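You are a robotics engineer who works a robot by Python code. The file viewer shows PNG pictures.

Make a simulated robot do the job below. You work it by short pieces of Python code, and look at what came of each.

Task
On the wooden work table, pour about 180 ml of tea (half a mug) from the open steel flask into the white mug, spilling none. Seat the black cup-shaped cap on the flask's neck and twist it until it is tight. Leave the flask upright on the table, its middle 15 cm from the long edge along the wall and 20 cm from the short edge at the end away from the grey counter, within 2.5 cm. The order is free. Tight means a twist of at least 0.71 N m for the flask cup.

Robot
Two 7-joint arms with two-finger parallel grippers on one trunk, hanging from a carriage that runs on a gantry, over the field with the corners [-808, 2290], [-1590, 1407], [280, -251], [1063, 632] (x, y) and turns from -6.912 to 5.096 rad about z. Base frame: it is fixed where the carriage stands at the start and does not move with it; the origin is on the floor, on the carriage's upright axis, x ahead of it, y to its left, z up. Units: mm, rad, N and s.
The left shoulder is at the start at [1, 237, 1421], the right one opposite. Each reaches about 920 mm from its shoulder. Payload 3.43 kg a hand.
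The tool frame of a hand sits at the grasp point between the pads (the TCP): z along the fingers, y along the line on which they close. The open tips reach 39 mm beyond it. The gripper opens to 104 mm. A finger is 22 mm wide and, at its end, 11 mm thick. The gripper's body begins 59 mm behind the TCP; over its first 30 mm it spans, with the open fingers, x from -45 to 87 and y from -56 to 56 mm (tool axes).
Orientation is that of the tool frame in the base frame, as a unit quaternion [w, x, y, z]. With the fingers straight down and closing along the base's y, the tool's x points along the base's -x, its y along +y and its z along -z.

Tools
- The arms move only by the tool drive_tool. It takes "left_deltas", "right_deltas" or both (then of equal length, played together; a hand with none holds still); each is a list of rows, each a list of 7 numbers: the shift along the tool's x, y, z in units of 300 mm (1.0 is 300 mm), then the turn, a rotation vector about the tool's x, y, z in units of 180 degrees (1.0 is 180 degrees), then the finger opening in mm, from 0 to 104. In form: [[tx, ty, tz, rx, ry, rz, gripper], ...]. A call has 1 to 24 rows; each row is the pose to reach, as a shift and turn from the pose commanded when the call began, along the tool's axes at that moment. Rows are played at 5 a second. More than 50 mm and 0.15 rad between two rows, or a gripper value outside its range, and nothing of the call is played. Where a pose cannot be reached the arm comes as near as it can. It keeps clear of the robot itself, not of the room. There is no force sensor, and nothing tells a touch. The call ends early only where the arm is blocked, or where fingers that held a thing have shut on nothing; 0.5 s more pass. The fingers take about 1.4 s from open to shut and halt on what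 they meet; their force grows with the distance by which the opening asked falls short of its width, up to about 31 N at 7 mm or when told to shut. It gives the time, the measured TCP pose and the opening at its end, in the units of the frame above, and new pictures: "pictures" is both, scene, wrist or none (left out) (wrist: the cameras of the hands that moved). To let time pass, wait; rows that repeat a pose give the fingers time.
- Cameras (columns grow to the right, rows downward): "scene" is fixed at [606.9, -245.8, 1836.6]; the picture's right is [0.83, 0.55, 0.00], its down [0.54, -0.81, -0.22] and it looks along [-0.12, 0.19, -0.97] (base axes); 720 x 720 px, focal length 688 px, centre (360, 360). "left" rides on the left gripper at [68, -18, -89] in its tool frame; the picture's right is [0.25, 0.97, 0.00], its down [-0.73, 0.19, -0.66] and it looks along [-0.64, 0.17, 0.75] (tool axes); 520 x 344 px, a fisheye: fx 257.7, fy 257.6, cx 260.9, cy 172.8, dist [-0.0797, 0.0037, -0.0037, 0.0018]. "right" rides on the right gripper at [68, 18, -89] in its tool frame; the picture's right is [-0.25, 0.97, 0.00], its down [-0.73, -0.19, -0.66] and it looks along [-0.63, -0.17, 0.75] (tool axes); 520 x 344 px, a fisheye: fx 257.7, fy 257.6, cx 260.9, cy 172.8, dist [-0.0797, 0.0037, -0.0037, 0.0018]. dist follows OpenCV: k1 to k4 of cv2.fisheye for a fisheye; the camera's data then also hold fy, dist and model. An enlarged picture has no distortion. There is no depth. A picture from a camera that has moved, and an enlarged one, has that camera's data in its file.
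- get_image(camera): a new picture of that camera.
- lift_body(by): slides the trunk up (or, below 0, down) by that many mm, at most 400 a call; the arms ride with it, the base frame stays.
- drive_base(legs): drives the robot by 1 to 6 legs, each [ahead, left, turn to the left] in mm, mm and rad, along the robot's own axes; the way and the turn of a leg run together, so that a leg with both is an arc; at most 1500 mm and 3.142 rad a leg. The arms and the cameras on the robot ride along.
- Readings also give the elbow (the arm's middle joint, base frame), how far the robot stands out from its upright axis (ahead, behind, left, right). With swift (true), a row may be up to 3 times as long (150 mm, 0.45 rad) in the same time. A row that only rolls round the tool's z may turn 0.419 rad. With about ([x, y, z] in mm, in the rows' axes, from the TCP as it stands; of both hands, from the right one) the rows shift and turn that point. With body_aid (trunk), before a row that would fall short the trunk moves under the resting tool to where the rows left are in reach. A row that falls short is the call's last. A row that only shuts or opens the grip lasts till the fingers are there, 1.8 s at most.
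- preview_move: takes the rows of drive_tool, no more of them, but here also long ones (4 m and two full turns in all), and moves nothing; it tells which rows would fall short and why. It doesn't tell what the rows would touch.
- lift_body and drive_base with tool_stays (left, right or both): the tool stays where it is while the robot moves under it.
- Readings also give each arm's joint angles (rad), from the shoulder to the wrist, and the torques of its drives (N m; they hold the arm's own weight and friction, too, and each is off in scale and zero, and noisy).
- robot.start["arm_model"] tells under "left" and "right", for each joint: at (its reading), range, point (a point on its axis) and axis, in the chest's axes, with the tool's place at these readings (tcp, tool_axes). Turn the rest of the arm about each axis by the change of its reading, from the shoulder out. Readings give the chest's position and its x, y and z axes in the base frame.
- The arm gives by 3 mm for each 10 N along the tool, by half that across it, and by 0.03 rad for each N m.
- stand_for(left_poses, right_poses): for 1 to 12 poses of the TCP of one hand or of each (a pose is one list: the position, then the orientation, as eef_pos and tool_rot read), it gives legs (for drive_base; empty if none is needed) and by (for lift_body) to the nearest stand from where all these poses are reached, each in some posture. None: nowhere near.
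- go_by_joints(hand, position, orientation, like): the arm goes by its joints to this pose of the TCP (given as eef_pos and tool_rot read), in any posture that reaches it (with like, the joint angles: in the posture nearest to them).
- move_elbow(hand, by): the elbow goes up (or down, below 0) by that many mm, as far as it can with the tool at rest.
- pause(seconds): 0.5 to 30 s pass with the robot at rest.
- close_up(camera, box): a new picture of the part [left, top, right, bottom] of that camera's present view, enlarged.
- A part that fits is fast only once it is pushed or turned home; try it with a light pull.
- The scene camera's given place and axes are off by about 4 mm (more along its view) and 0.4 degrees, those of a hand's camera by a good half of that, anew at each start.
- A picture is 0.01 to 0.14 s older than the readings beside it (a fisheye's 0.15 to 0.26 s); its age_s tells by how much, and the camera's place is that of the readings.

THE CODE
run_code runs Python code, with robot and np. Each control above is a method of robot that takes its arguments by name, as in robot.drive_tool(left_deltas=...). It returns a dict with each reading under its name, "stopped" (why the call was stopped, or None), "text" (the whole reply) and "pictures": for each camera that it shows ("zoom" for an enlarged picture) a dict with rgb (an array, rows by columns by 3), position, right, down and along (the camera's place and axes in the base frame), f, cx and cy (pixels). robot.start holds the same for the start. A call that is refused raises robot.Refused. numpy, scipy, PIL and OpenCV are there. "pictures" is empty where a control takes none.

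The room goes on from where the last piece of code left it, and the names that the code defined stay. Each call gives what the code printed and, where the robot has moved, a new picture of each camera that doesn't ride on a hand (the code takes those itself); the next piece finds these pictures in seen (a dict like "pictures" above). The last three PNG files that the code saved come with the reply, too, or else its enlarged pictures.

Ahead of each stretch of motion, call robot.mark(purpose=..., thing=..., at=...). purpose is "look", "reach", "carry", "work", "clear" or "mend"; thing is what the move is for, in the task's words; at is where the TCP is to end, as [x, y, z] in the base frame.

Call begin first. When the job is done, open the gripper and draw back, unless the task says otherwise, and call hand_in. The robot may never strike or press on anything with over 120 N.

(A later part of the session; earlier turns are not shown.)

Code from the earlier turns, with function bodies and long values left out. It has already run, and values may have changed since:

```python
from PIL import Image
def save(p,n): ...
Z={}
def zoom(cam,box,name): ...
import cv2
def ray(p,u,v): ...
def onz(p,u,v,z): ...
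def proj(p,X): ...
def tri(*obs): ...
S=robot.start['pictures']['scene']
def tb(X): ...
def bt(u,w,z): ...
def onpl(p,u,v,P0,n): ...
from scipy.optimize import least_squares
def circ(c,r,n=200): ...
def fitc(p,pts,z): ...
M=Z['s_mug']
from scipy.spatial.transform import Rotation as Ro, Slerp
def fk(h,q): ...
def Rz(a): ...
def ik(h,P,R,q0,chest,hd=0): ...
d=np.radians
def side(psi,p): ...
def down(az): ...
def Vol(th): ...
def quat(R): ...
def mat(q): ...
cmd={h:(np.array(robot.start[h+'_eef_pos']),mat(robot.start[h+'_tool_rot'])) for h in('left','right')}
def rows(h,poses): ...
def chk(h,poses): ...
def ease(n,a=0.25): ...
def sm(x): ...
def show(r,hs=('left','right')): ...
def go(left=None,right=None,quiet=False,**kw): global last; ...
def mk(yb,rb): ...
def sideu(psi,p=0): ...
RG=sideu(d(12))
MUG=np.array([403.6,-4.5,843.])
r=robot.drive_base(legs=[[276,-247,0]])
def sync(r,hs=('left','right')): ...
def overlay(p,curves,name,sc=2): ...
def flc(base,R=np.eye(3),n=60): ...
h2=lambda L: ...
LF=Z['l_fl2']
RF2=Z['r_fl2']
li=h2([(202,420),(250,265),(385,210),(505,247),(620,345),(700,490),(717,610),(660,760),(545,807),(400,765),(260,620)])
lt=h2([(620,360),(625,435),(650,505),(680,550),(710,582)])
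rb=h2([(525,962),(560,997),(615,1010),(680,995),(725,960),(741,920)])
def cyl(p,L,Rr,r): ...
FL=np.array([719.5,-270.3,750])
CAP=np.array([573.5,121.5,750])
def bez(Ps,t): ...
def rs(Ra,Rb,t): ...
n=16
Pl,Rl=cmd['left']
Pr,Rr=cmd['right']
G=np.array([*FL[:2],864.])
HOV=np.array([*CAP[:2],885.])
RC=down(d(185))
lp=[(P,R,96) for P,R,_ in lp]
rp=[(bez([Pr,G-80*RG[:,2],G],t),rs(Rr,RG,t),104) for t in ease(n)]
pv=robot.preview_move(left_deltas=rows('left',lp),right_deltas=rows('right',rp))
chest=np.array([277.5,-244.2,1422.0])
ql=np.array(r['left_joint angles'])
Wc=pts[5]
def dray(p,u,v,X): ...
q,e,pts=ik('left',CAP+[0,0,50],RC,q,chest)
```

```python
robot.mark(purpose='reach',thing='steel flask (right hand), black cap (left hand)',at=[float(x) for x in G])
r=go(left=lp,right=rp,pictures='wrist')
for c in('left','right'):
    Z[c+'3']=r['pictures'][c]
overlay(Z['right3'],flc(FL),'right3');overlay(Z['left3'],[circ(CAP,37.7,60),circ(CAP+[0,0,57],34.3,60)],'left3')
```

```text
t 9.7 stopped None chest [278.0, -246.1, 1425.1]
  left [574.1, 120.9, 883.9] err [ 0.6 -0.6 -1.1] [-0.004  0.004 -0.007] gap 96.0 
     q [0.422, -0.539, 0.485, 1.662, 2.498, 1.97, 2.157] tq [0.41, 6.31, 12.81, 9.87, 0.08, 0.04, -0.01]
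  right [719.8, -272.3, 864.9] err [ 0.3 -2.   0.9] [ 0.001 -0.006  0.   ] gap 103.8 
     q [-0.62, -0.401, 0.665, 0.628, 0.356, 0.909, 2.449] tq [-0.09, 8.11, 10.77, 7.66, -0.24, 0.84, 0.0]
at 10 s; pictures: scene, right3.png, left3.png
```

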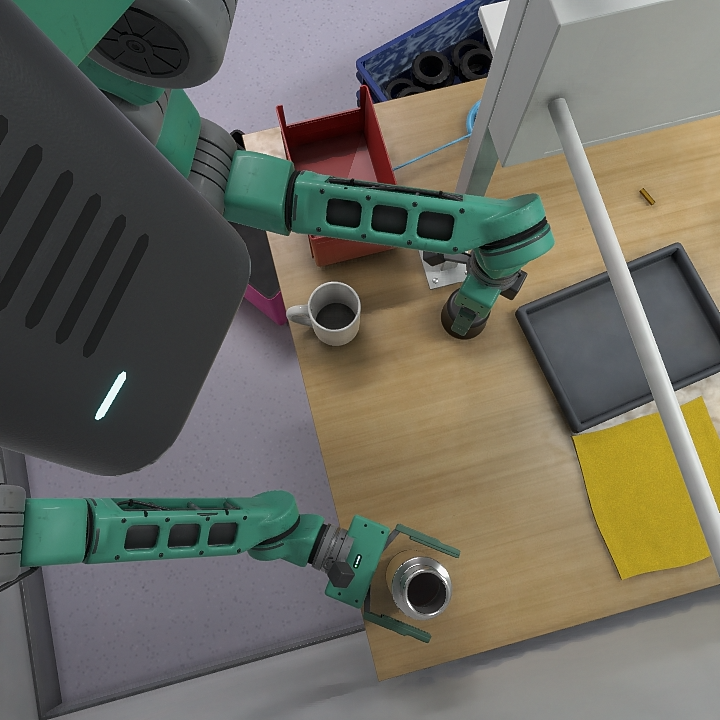

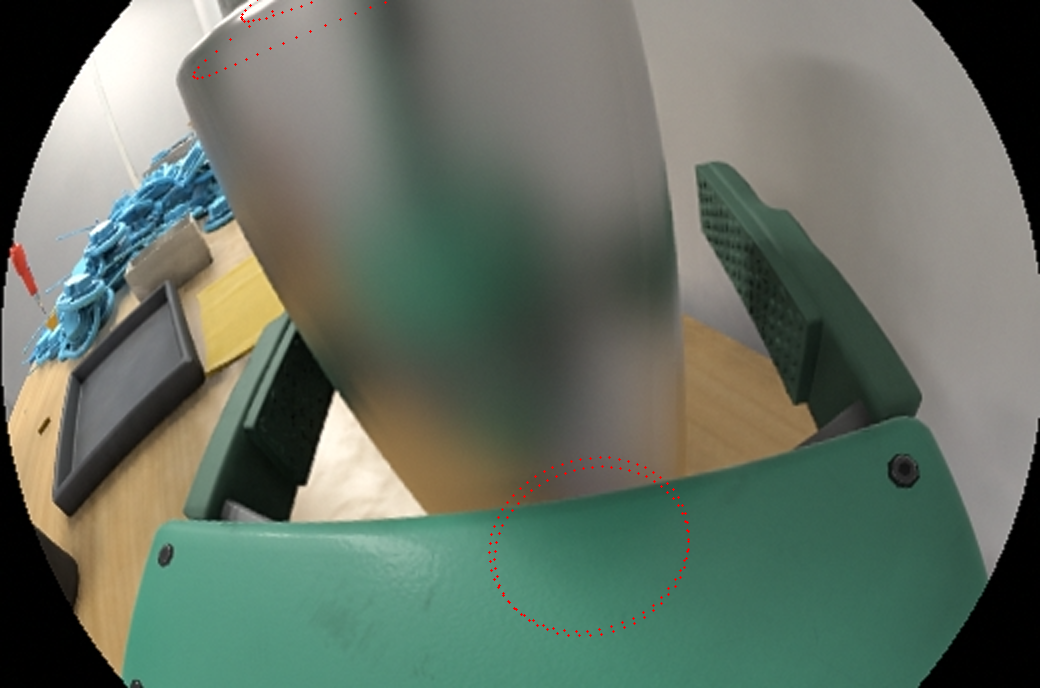

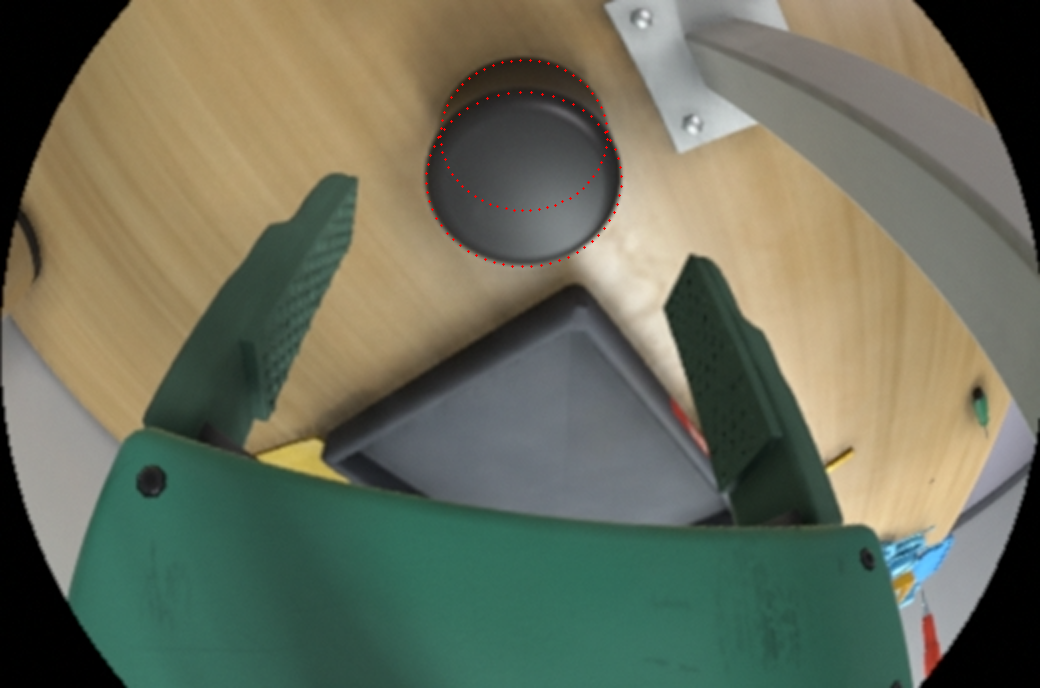

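```python
p=Z['right3']
for rad in (37.8,38.5):
    c,f=cyl(p,h2([(180,95),(232,215),(290,315),(340,392),(425,510)]),h2([(634,10),(667,170),(682,320),(686,470)]),rad)
    print(c,f,mat(r['right_tool_rot']).T@(np.array([*c,864.9])-r['right_eef_pos']))
# check the camera against the pads' front corners
Rt=mat(r['right_tool_rot']);Pt=np.array(r['right_eef_pos'])
p2=Z['right2'];Rt2=mat([-0.071,0.703,0.071,0.704]);Pt2=np.array([574.1,-306.4,924.9])
for uv in h2([(156,661),(219,772),(889,478),(891,620)]):
    print(Rt2.T@(onpl(RF2,*uv,Pt2+39*Rt2[:,2],Rt2[:,2])-Pt2))
```

```text
[ 715.8 -270.2] [ 0.2  0.3 -0.1 -0.3 -0.1  0.1 -0.2 -0.   0.2] [ 0.02126603 -2.88684302 -3.47500866]
[ 717.3 -269.5] [ 0.2  0.4 -0.1 -0.3 -0.1  0.1 -0.2 -0.   0.2] [ 0.01241012 -3.25917441 -1.86215686]
[  9.61821227 -53.87894879  39.        ]
[-11.88669685 -53.98812383  39.        ]
[10.12936254 54.42032145 39.        ]
[-11.3019869   54.42527465  39.        ]
at 10 s; pictures: none, as the robot has not moved
```

```python
G2=G+RG@[0,-3,-1.5]
r=go(right=[(G2,RG,90),(G2,RG,0)],pictures='wrist');Z['right4']=r['pictures']['right'];r_grasp=r
overlay(Z['right4'],flc(FL),'right4')
```

```text
t 11.4 stopped None chest [278.0, -246.1, 1425.1]
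  right [716.9, -269.3, 864.5] err [-0.5 -1.6  0.5] [-0.001 -0.006 -0.001] gap 74.6 
     q [-0.63, -0.396, 0.661, 0.623, 0.367, 0.918, 2.438] tq [0.33, 7.88, 10.59, 8.05, -0.54, 0.93, -0.02]
at 11 s; pictures: scene, right4.png
```

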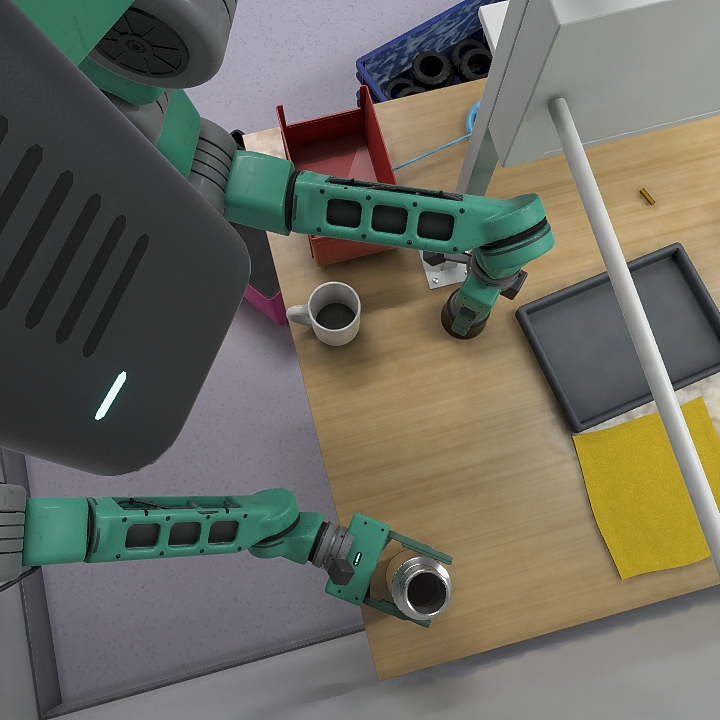

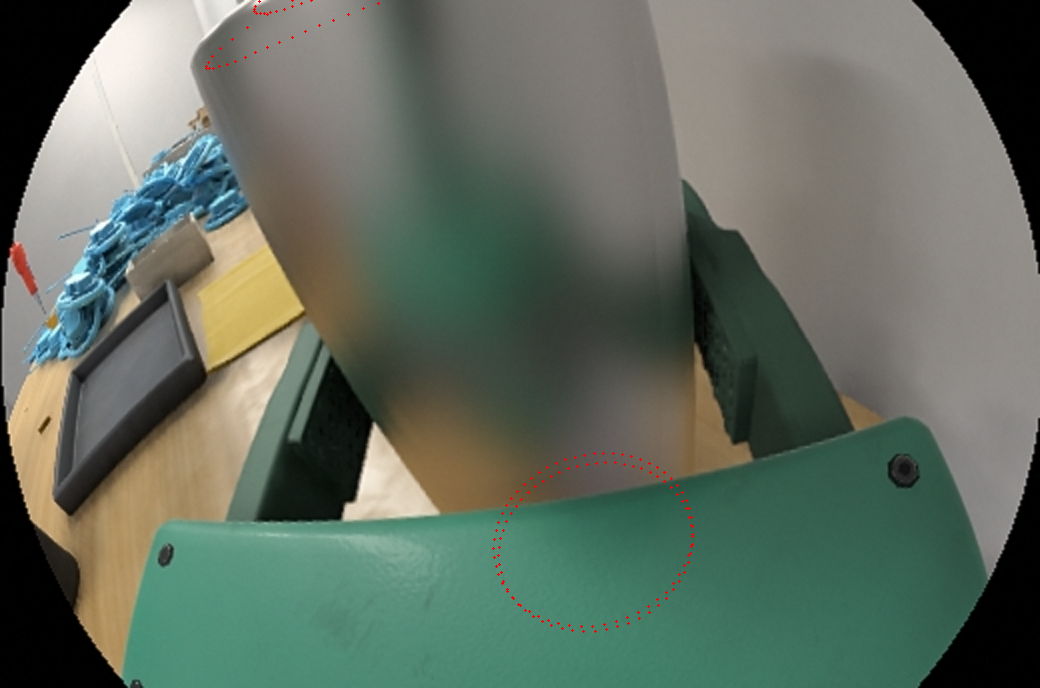

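```python
p=zoom('scene',[320,500,470,650],'s_grip')
Rt=mat(r['right_tool_rot']);Pt=np.array(r['right_eef_pos'])
overlay(p,[np.array([Pt+Rt@[11,sg*40,z] for z in range(-60,41,10)]) for sg in(1,-1)]+[circ([717.6,-273.8,1003],22.5,60)],'s_grip',1)
```

```text
at 11 s; pictures: s_grip.png
```

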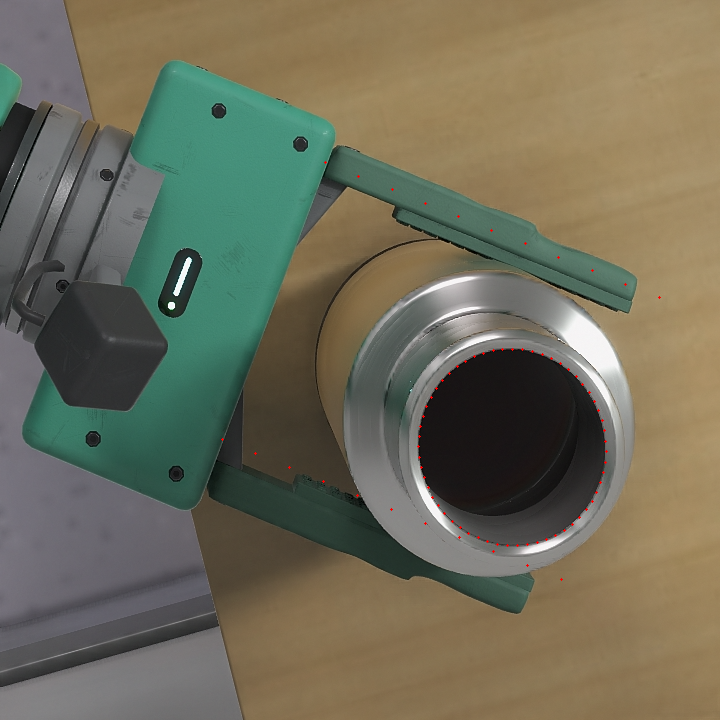

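```python
LIP=np.array([138.5,-22.5,1.]);PSI=d(45);Lv=np.array([-np.sin(PSI),np.cos(PSI),0]);Fv=np.array([np.cos(PSI),np.sin(PSI),0])
off=np.zeros(3)
def pour(th):
    R=sideu(PSI)@Rz(-d(th));h=np.interp(th,[60,72,82,88],[45,28,20,17])
    return MUG-13*Lv+[0,0,h]+off-R@LIP,R,0
t_=np.linspace(0,2*np.pi,48)
FP=np.concatenate([np.stack([0*t_+x,rad*np.cos(t_),1+rad*np.sin(t_)],1) for x in np.arange(-114.5,139,2.3) for rad in [39 if x<80 else 27.5]])
def clr(P,R):
    X=FP@R.T+P;dr=np.maximum(np.linalg.norm(X[:,:2]-MUG[:2],axis=1)-40.5,0);dz=np.maximum(X[:,2]-MUG[2],0)
    lip=P+R@LIP-MUG
    return round(np.degrees(np.arccos(R[2,0])),1),'mug',np.hypot(dr,dz).min().round(),'table',(X[:,2].min()-750).round(),'lip',np.round([lip@Lv,lip@Fv,lip[2]],1)
Pe=pour(72)[0];Pg=cmd['right'][0]
path=[]
for s_ in ease(24,0.3):
    th=72*np.clip((s_-0.08)/0.92,0,1)**1.4
    path.append((bez([Pg,Pg+[0,0,70],Pe+[20,-20,60],Pe],s_),sideu(d(12+33*sm(s_)))@Rz(-d(th)),0))
print(chk('right',path))
for P,R,_ in path: print(P.round(),*clr(P,R))
for th in (76,80,84,88,90): print(*clr(*pour(th)[:2]))
print(robot.preview_move(right_deltas=rows('right',path))['text'])
```

```text
[22.053  0.108]
[ 717. -268.  865.] 0.0 mug 331.0 table 0.0 lip [-389.7   48.9  160.4]
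code28:12: RuntimeWarning: invalid value encountered in arccos
  return round(np.degrees(np.arccos(R[2,0])),1),'mug',np.hypot(dr,dz).min().round(),'table',(X[:,2].min()-750).round(),'lip',np.round([lip@Lv,lip@Fv,lip[2]],1)
[ 717. -268.  867.] nan mug 331.0 table 3.0 lip [-389.5   48.9  162.9]
[ 717. -267.  871.] 0.0 mug 330.0 table 7.0 lip [-388.7   48.7  166.9]
[ 715. -266.  877.] 0.0 mug 328.0 table 12.0 lip [-386.7   48.3  172.2]
[ 712. -264.  883.] 0.4 mug 324.0 table 18.0 lip [-381.8   48.   178.1]
[ 706. -260.  889.] 1.9 mug 318.0 table 23.0 lip [-371.6   48.4  183.8]
[ 697. -253.  895.] 4.3 mug 308.0 table 28.0 lip [-355.5   48.9  188.8]
[ 685. -244.  901.] 7.4 mug 295.0 table 32.0 lip [-333.4   49.   192.1]
[ 671. -234.  904.] 11.1 mug 279.0 table 34.0 lip [-307.8   48.3  192.8]
[ 655. -223.  906.] 15.1 mug 261.0 table 35.0 lip [-279.3   46.7  191. ]
[ 639. -210.  907.] 19.4 mug 240.0 table 36.0 lip [-248.8   44.   186.7]
[ 621. -198.  906.] 24.0 mug 217.0 table 35.0 lip [-217.    40.2  179.9]
[ 604. -185.  903.] 28.9 mug 192.0 table 34.0 lip [-184.8   35.4  170.5]
[ 586. -172.  899.] 34.1 mug 165.0 table 33.0 lip [-153.    29.8  158.6]
[ 570. -159.  894.] 39.4 mug 139.0 table 31.0 lip [-122.5   23.7  144.1]
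[ 554. -147.  888.] 45.0 mug 112.0 table 30.0 lip [-94.1  17.4 127.3]
[ 540. -137.  881.] 50.8 mug 86.0 table 29.0 lip [-68.6  11.4 108.2]
[ 529. -128.  874.] 56.2 mug 64.0 table 28.0 lip [-48.6   6.6  89.1]
[ 521. -122.  867.] 60.9 mug 47.0 table 27.0 lip [-34.4   3.4  71.6]
[ 516. -118.  861.] 64.9 mug 35.0 table 27.0 lip [-24.9   1.4  56.5]
[ 513. -115.  856.] 68.0 mug 28.0 table 27.0 lip [-18.8   0.5  44.3]
[ 511. -114.  853.] 70.2 mug 20.0 table 27.0 lip [-15.3   0.1  35.3]
[ 510. -113.  850.] 71.5 mug 15.0 table 27.0 lip [-13.5   0.   29.8]
[ 510. -112.  850.] 72.0 mug 13.0 table 27.0 lip [-13.  -0.  28.]
76.0 mug 12.0 table 41.0 lip [-13.    0.   24.8]
80.0 mug 12.0 table 55.0 lip [-13.    0.   21.6]
84.0 mug 11.0 table 69.0 lip [-13.   0.  19.]
88.0 mug 11.0 table 85.0 lip [-13.  -0.  17.]
90.0 mug 12.0 table 94.0 lip [-13.   0.  17.]
every row is in reach
at 11 s; pictures: scene
```

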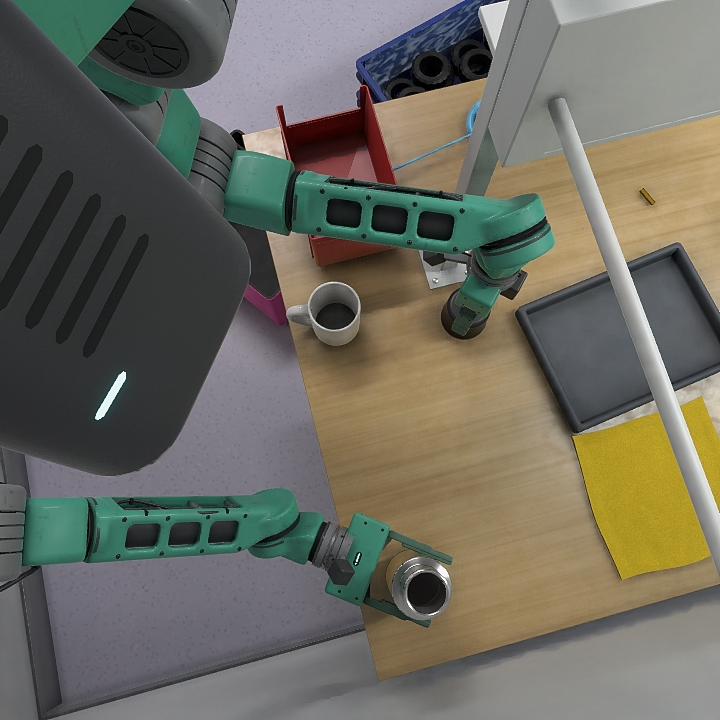

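```python
robot.mark(purpose='carry',thing='steel flask to the white mug',at=[float(x) for x in Pe])
r=go(right=path,pictures='wrist');show(r,['left'])
def meas(r,h='right'): return np.array(r[h+'_eef_pos']),mat(r[h+'_tool_rot'])
print(*clr(*meas(r)))
save(r['pictures']['right'],'right5.png')
p=zoom('scene',[280,260,400,380],'s_p0')
P,R=meas(r);lipc=np.stack([0*t_+138.5,22.5*np.cos(t_),1+22.5*np.sin(t_)],1)
overlay(p,[lipc@R.T+P,circ(MUG,36.5,50)],'s_p0',1)
```

```text
t 17.2 stopped None chest [277.9, -246.1, 1425.0]
  right [509.8, -112.8, 848.6] err [-0.3 -0.3 -1. ] [0.001 0.    0.002] gap 74.6 
     q [-1.215, -0.543, 0.716, 0.648, 0.325, 0.983, 1.21] tq [0.12, 7.91, 12.52, 10.07, -0.68, 1.59, -0.03]
t 17.2 stopped None chest [277.9, -246.1, 1425.0]
  left [573.4, 120.8, 884.5] err [-0.1 -0.7 -0.5] [-0.004  0.004 -0.007] gap 96.0 
     q [0.422, -0.541, 0.485, 1.662, 2.498, 1.97, 2.157] tq [0.42, 6.36, 13.09, 9.7, 0.08, 0.1, -0.03]
71.9 mug 12.0 table 26.0 lip [-13.   -0.8  27.1]
at 17 s; pictures: scene, right5.png, s_p0.png
```

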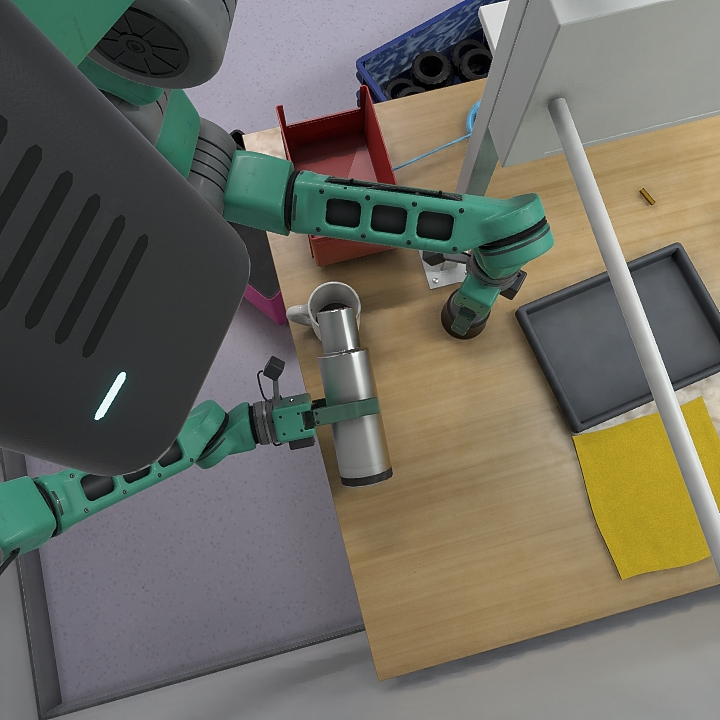

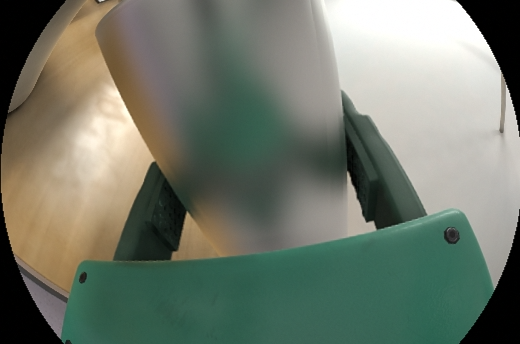

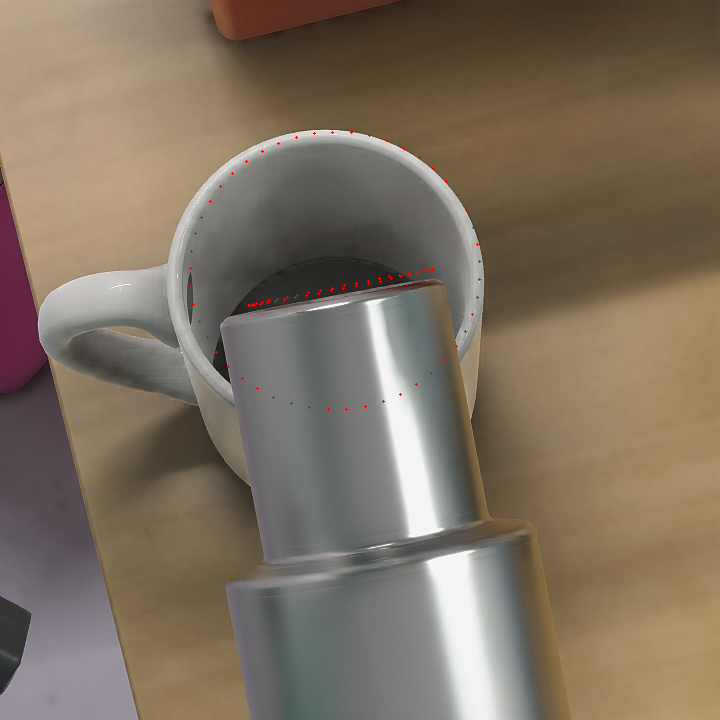

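```python
MS=np.array([403.1,-7.9]);ref=Z['s_p0'];log=[]
def unwrap(p,rad=35.0):
    zs=np.arange(745,843,0.5);an=d(np.arange(80,181,2.))
    X=np.array([[MS[0]+rad*np.cos(a),MS[1]+rad*np.sin(a),z] for z in zs for a in an]);uv=proj(p,X).reshape(len(zs),len(an),2).astype('float32')
    return zs,cv2.remap(p['rgb'],uv[...,0],uv[...,1],cv2.INTER_LINEAR).astype(float)
def look(name):
    p=zoom('scene',[280,260,400,380],name);zs,a=unwrap(p);_,b=unwrap(ref)
    ra=a[:,18:33].mean(1)/b[:,18:33].mean(1)
    print(' '.join('%d:%.2f'%(z,x) for z,x in zip(zs[::6],ra[::6,2])))
    return p
TH=72.
def tilt(to,n,hold=0):
    global TH
    ps=[pour(t) for t in np.linspace(TH,to,n+1)[1:]];ps+=[ps[-1]]*hold
    r=go(right=ps);TH=to;print(*clr(*meas(r)));return r
robot.mark(purpose='work',thing='pour tea into the white mug',at=[float(x) for x in pour(87)[0]])
r=tilt(81,10);p=look('s_p1')
```

```text
t 19.6 stopped None chest [277.1, -245.6, 1427.4]
  right [510.6, -114.7, 864.2] err [-0.7 -1.1 -0.2] [-0.003 -0.003  0.002] gap 74.6 
     q [-1.206, -0.607, 0.775, 0.682, 0.335, 0.951, 1.042] tq [0.55, 7.23, 13.7, 10.22, -0.76, 1.65, -0.09]
81.2 mug 11.0 table 58.0 lip [-13.3  -1.6  20.1]
745:1.01 748:1.00 751:1.00 754:1.02 757:1.01 760:1.01 763:1.02 766:1.04 769:1.03 772:1.03 775:1.01 778:1.01 781:1.01 784:1.00 787:1.00 790:1.00 793:1.00 796:1.00 799:0.99 802:0.99 805:0.99 808:0.98 811:0.99 814:0.98 817:0.98 820:0.99 823:0.98 826:0.98 829:0.99 832:0.98 835:0.98 838:0.98 841:0.98
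at 20 s; pictures: scene, s_p1.png
```

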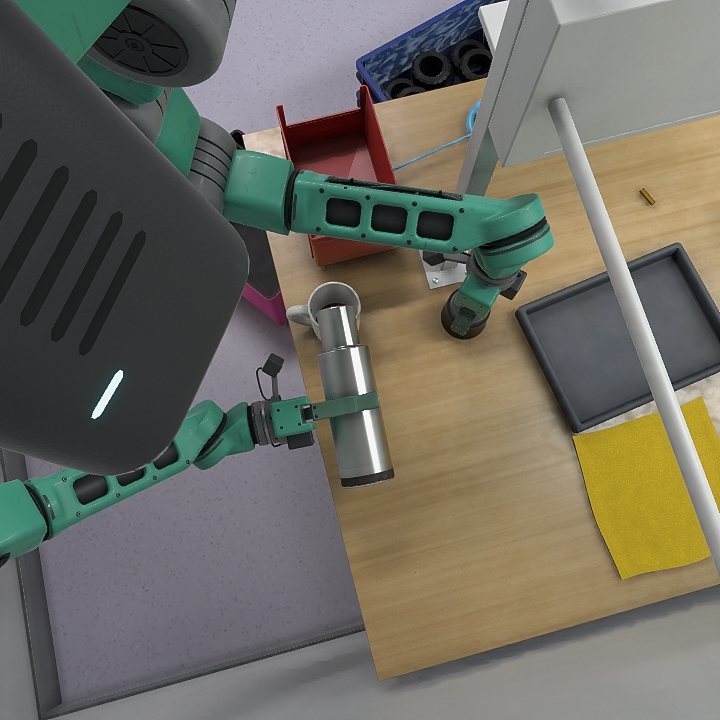

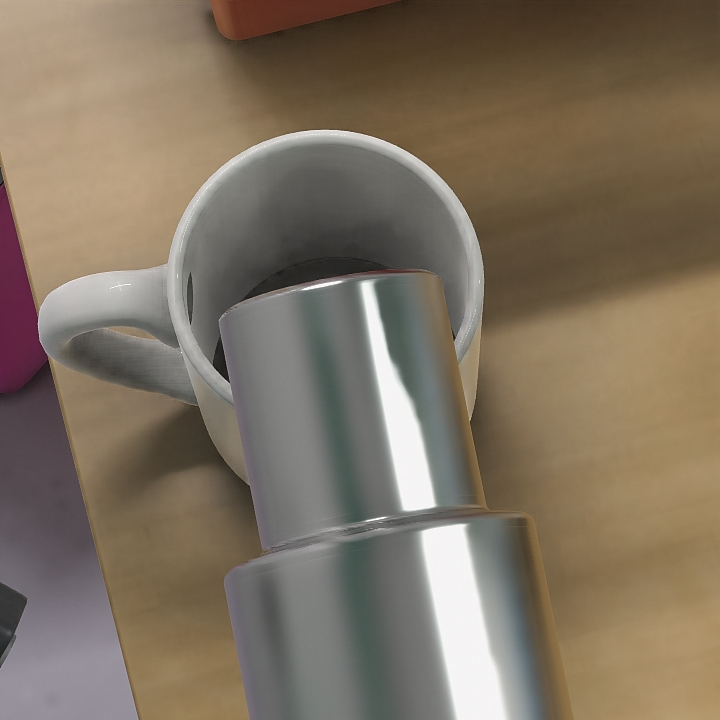

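```python
r=tilt(86,10);p=look('s_p2')
```

```text
t 22.6 stopped None chest [277.0, -245.7, 1427.3]
  right [509.9, -114.5, 874.0] err [-1.  -1.3  0.2] [ 0.004 -0.001  0.004] gap 74.6 
     q [-1.208, -0.646, 0.808, 0.709, 0.356, 0.932, 0.946] tq [-0.42, 6.84, 13.48, 10.38, -0.68, 1.59, 0.06]
85.9 mug 12.0 table 77.0 lip [-13.2  -2.1  18.5]
745:2.88 748:1.32 751:0.79 754:0.54 757:0.84 760:1.06 763:1.05 766:1.05 769:1.03 772:1.03 775:1.02 778:1.01 781:1.00 784:1.00 787:1.00 790:0.99 793:1.00 796:1.00 799:0.99 802:0.99 805:0.98 808:0.98 811:0.98 814:0.97 817:0.97 820:0.98 823:0.97 826:0.97 829:0.97 832:0.96 835:0.96 838:0.97 841:0.97
at 23 s; pictures: scene, s_p2.png
```

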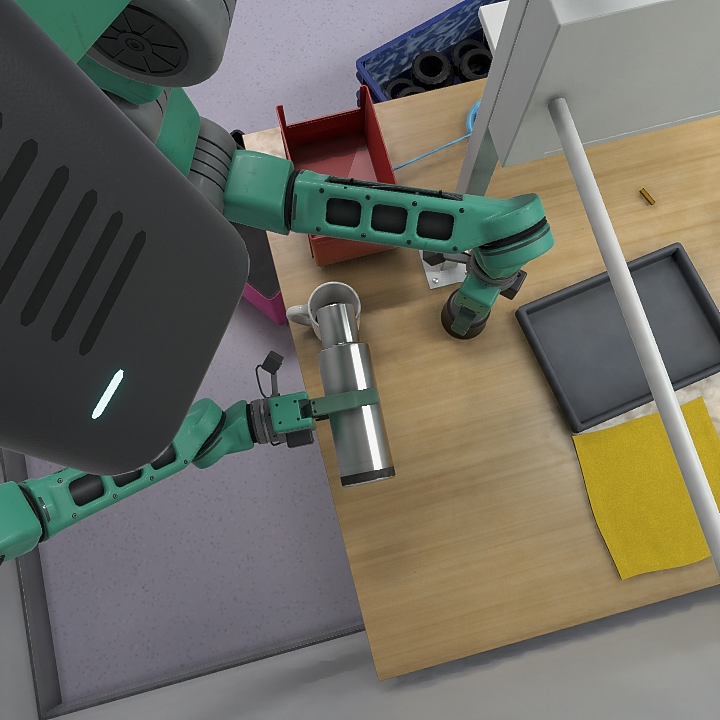

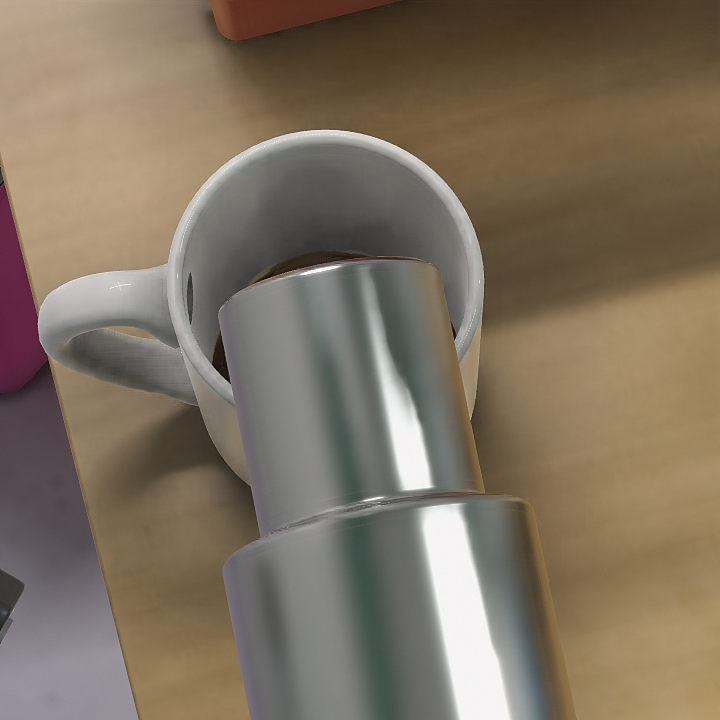

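```python
def level(p):
    zs,a=unwrap(p);a=a[:,18:33].mean(1);br=(a[:,0]-a[:,2])/(a[:,0]+a[:,2])
    i=np.where((br>0.08)&(zs<835))[0]
    return zs[i.max()] if len(i) else None
def snap(name):
    rr_=robot.close_up(camera='scene',box=[280,260,400,380]);p=rr_['pictures']['zoom'];Z[name]=p;return p,rr_
p,rr_=snap('s_p3');print(level(Z['s_p2']),level(p),rr_['text'][:300]);save(p,'s_p3.png')
```

```text
758.0 770.5 6.00 times; it has an f, cx and cy of its own
at 26 s; pictures: s_p3.png
```

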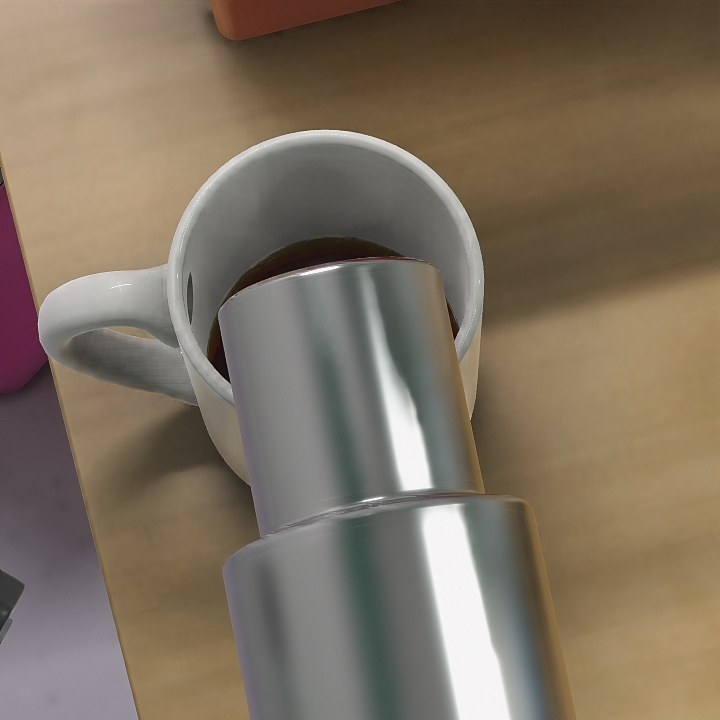

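```python
_,REFU=unwrap(ref);REFB=REFU[:,18:33,2].mean(1)
def level2(p):
    zs,a=unwrap(p);ra=a[:,18:33,2].mean(1)/REFB
    i=np.where((ra<0.65)&(zs<835))[0]
    return zs[i.max()] if len(i) else 750.
r=tilt(89.6,4);log=[];t=r['time']
for k in range(40):
    p,_=snap('s_p4');lv=level2(p);log.append((t,lv,level(p)))
    rate=4. if len(log)<3 else (log[-1][1]-log[-3][1])/(log[-1][0]-log[-3][0])
    if lv+rate*1.1>=802.5 or (k>6 and rate<0.3): break
    t=robot.pause(seconds=0.5)['time']
if lv>795:
    r=go(right=[pour(x) for x in (86,81,76,72)]);TH=72.
print(log)
p,_=snap('s_p5');print(level2(p),level(p));save(Z['s_p4'],'s_p4.png');save(p,'s_p5.png')
```

```text
t 30.6 stopped None chest [277.0, -245.7, 1427.3]
  right [511.1, -113.4, 882.2] err [ 1.  -1.   0.7] [-0.002 -0.005  0.006] gap 74.6 
     q [-1.211, -0.677, 0.84, 0.73, 0.377, 0.913, 0.866] tq [-0.15, 5.95, 12.88, 10.58, -0.58, 1.49, 0.02]
89.9 mug 12.0 table 93.0 lip [-14.5  -0.8  17. ]
t 33.8 stopped None chest [277.1, -245.7, 1427.3]
  right [508.7, -113.2, 850.0] err [-1.4 -0.7  0.4] [ 0.002  0.    -0.001] gap 74.6 
     q [-1.218, -0.536, 0.707, 0.648, 0.326, 0.988, 1.206] tq [-0.06, 6.63, 12.19, 9.84, -0.61, 1.4, -0.13]
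[(30.6, np.float64(784.5), np.float64(785.5)), (31.4, np.float64(792.0), np.float64(793.0)), (32.2, np.float64(795.5), np.float64(796.0))]
797.0 794.5
at 34 s; pictures: scene, s_p4.png, s_p5.png
```

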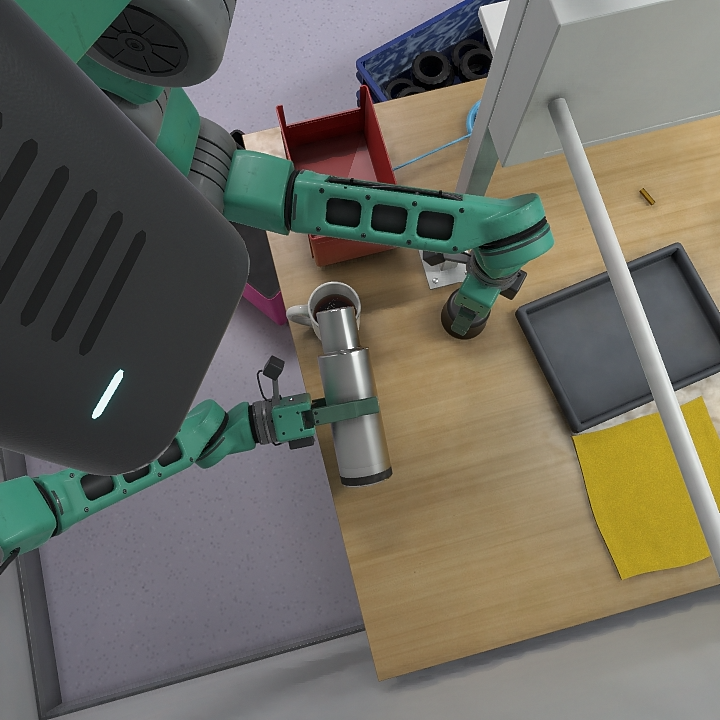

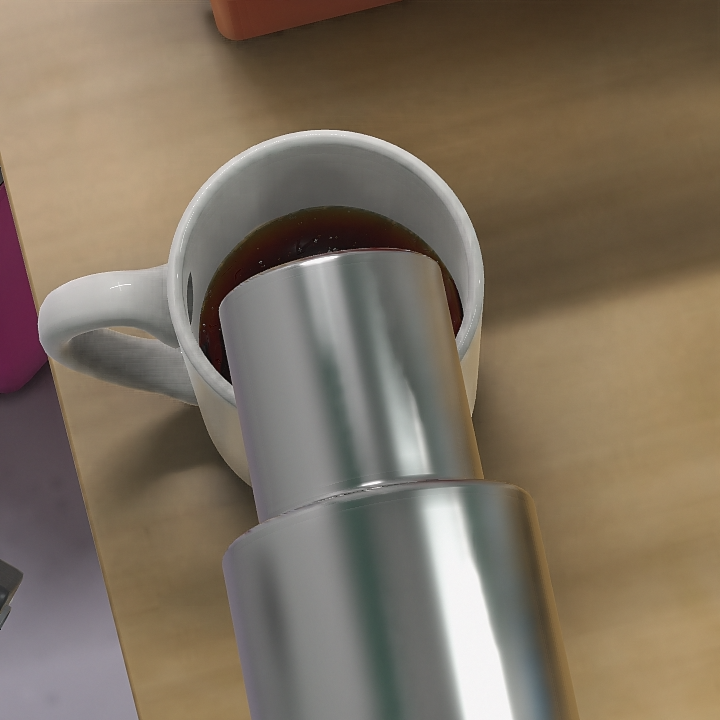

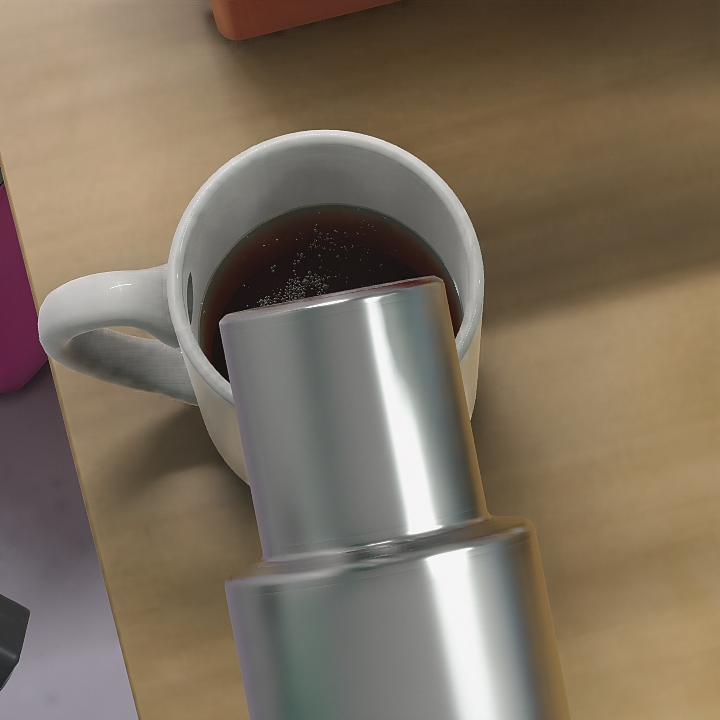

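```python
from scipy.ndimage import map_coordinates,gaussian_filter1d
def edges(p,c,rad,angs,w=1.5,sign=0,sig=4):
    im=p['rgb'].astype(float).mean(2);out=[];rs_=np.linspace(rad-w,rad+w,121)
    for a in angs:
        X=np.array(c)+np.outer(rs_,[np.cos(d(a)),np.sin(d(a)),0]);uv=proj(p,X)
        v=gaussian_filter1d(map_coordinates(im,[uv[:,1],uv[:,0]],order=1),sig,order=1)
        v=np.abs(v) if sign==0 else sign*v
        out.append(uv[v.argmax()])
    return np.array(out)
def fitr(p,pts,z):
    Q=np.array([onz(p,*q,z)[:2] for q in pts])
    s=least_squares(lambda x:np.linalg.norm(Q-x[:2],axis=1)-x[2],[*Q.mean(0),30],loss='cauchy',f_scale=0.1);return s.x.round(2),np.median(np.abs(s.fun)).round(3)
p,_=snap('s_p6');print(level2(p))
e_rim=edges(M,[403.1,-7.9,842],39.9,list(range(20,190,3)),sign=-1);print('rim outer',fitr(M,e_rim,842))
e_rin=edges(M,[403.1,-7.9,842],36.3,list(range(-140,40,3)),sign=1);print('rim inner',fitr(M,e_rin,842))
e_fl=edges(M,[403.1,-7.9,755],34.2,range(62,196,2),sign=1)
e_t=edges(p,[403.1,-7.9,797.5],35.1,list(range(48,228,2)),sign=1)
for z in (752,754,756,758):print('floor',z,fitr(M,e_fl,z))
for z in (794,796,798,800):print('tea',z,fitr(p,e_t,z))
def dots(p,L,name,box,sc=3,gain=1):
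    im=cv2.resize(np.ascontiguousarray(np.clip(p['rgb'][box[1]:box[3],box[0]:box[2]]*float(gain),0,255).astype('uint8')),None,fx=sc,fy=sc,interpolation=cv2.INTER_CUBIC)
    for u,v in np.concatenate(L): cv2.circle(im,(int((u-box[0]+.5)*sc),int((v-box[1]+.5)*sc)),1,(255,0,0),-1)
    Image.fromarray(im).save(name+'.png')
dots(M,[e_rim,e_rin,e_fl],'a',[215,145,555,485]);dots(p,[e_t],'b',[155,115,495,455])
```

```text
796.5
rim outer (array([402.89,  -8.35,  40.18]), np.float64(0.041))
rim inner (array([403.08,  -7.85,  36.03]), np.float64(0.033))
floor 752 (array([402.47,  -7.46,  34.13]), np.float64(0.031))
floor 754 (array([402.85,  -7.9 ,  34.06]), np.float64(0.031))
floor 756 (array([403.23,  -8.34,  34.  ]), np.float64(0.031))
floor 758 (array([403.6 ,  -8.78,  33.94]), np.float64(0.031))
tea 794 (array([402.15,  -7.06,  34.73]), np.float64(0.075))
tea 796 (array([402.54,  -7.52,  34.66]), np.float64(0.075))
tea 798 (array([402.94,  -7.98,  34.59]), np.float64(0.075))
tea 800 (array([403.33,  -8.44,  34.53]), np.float64(0.075))
at 35 s; pictures: a.png, b.png
```

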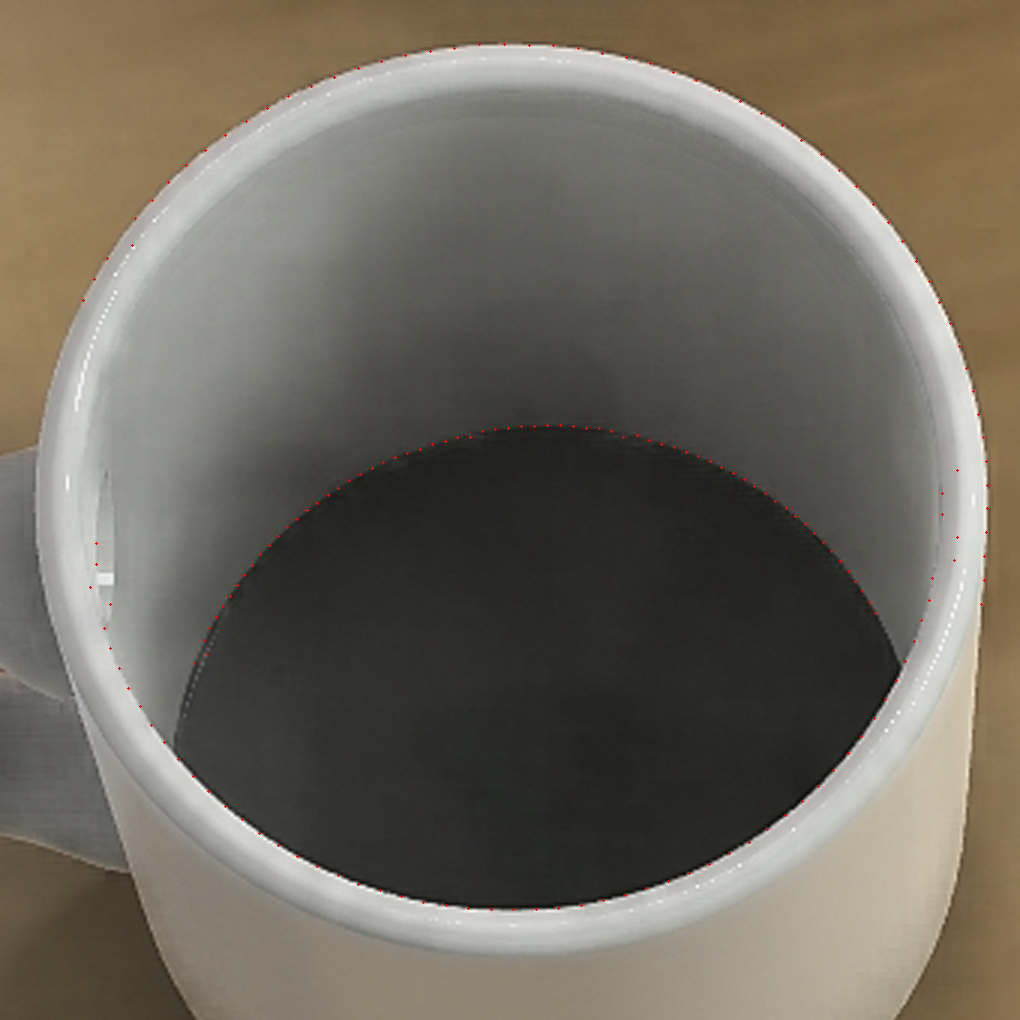

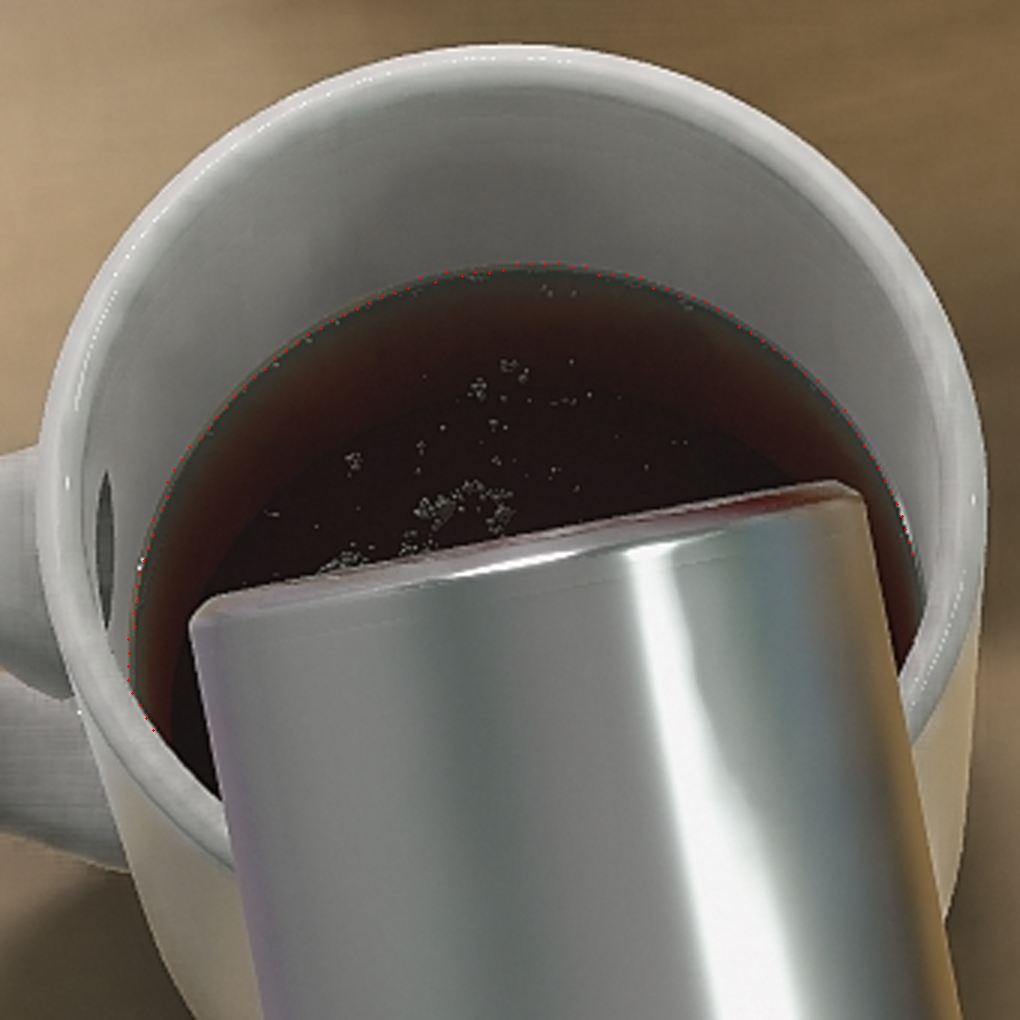

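```python
r=go(right=[pour(x) for x in (74,77.5,81,84,86.3,87.8,88.6,88.9)]);print(*clr(*meas(r)))
log=[];t=r['time']
for k in range(10):
    p,_=snap('s_p7');lv=level2(p);log.append((t,lv))
    if lv>=799.5: break
    t=robot.pause(seconds=0.5)['time']
r=go(right=[pour(x) for x in (85.5,81,76,72)]);TH=72.
print(log)
p,_=snap('s_p8');print(level2(p));save(p,'s_p8.png')
```

```text
t 37.4 stopped None chest [277.1, -245.7, 1427.3]
  right [509.9, -115.0, 879.6] err [-0.4 -2.4 -0.2] [-0.003  0.     0.004] gap 74.6 
     q [-1.213, -0.672, 0.826, 0.738, 0.379, 0.911, 0.881] tq [-0.48, 6.52, 12.3, 10.12, -0.62, 1.49, 0.03]
89.0 mug 11.0 table 89.0 lip [-14.4  -2.6  16.5]
t 39.0 stopped None chest [277.0, -245.7, 1427.3]
  right [509.9, -113.3, 850.6] err [-0.2 -0.8  1. ] [-0.003 -0.002  0.001] gap 74.6 
     q [-1.213, -0.534, 0.698, 0.654, 0.323, 0.983, 1.204] tq [-0.59, 8.13, 12.1, 9.8, -0.74, 1.55, 0.02]
[(37.4, np.float64(800.0))]
801.5
at 39 s; pictures: scene, s_p8.png
```

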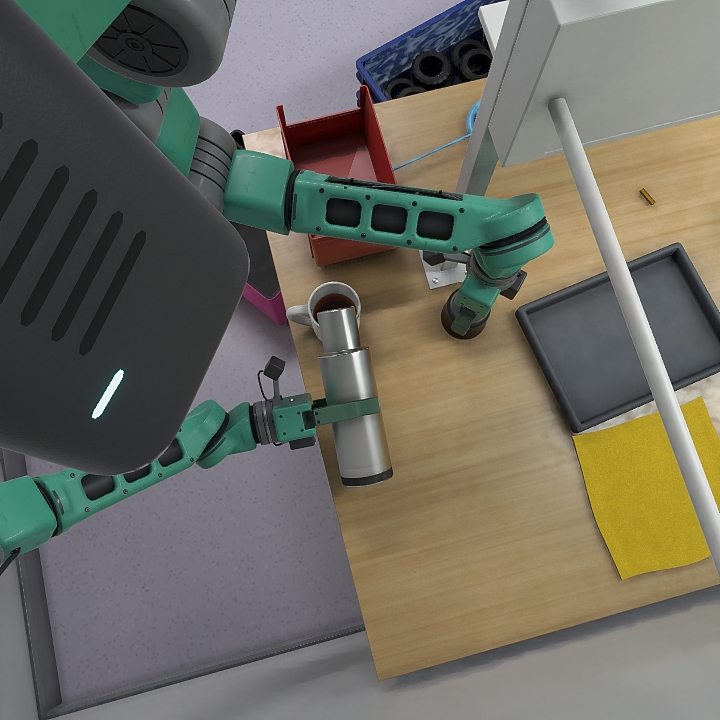

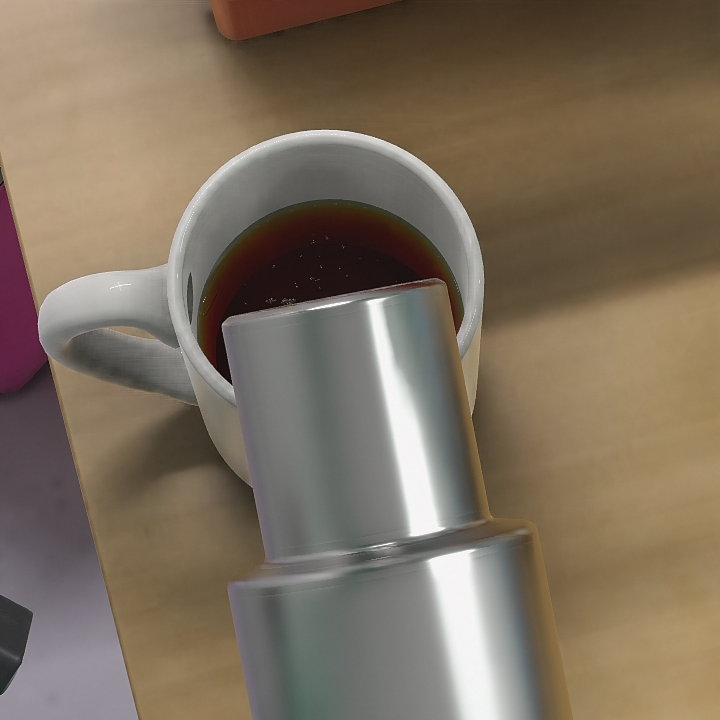

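```python
p,_=snap('s_p9');e_t=edges(p,[403.1,-7.9,802],35.1,list(range(48,228,2)),sign=1)
for z in (802,803,804):print('tea',z,fitr(p,e_t,z))
print('corner',onz(Z['s_corner'],267,546,750),onz(Z['r_flask'],43,199,750),onz(Z['right2'],386,180,750))
print('long edge',[tb(onz(Z['l_fl2'],*q,750)).round(1) for q in h2([(570,862),(719,1038)])],[tb(onz(RF2,*q,750)).round(1) for q in h2([(705,673),(975,776),(10,403)])])
print('short edge',[tb(onz(RF2,*q,750)).round(1) for q in h2([(868,1038),(1036,877)])])
p=zoom('left',[205,20,320,140],'l_cap2')
overlay(p,[circ(CAP+[0,0,3],37.7,60),circ(CAP+[0,0,57],34.3,60)],'l_cap2')
```

```text
tea 802 (array([403.19,  -8.37,  34.84]), np.float64(0.038))
tea 803 (array([403.39,  -8.6 ,  34.81]), np.float64(0.038))
tea 804 (array([403.59,  -8.83,  34.77]), np.float64(0.038))
corner [ 759.01468382 -424.71589369  750.        ] [ 760.11017739 -423.99002953  750.        ] [ 731.13827779 -404.1054011   750.        ]
long edge [array([108.4,   2.9, 750. ]), array([155.4,   2.1, 750. ])] [array([181.1,   5. , 750. ]), array([ 45.2,   2.8, 750. ]), array([1699.7,   19.8,  750. ])]
short edge [array([ -1. , 118.2, 750. ]), array([  1.3,  34.9, 750. ])]
at 41 s; pictures: l_cap2.png
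```

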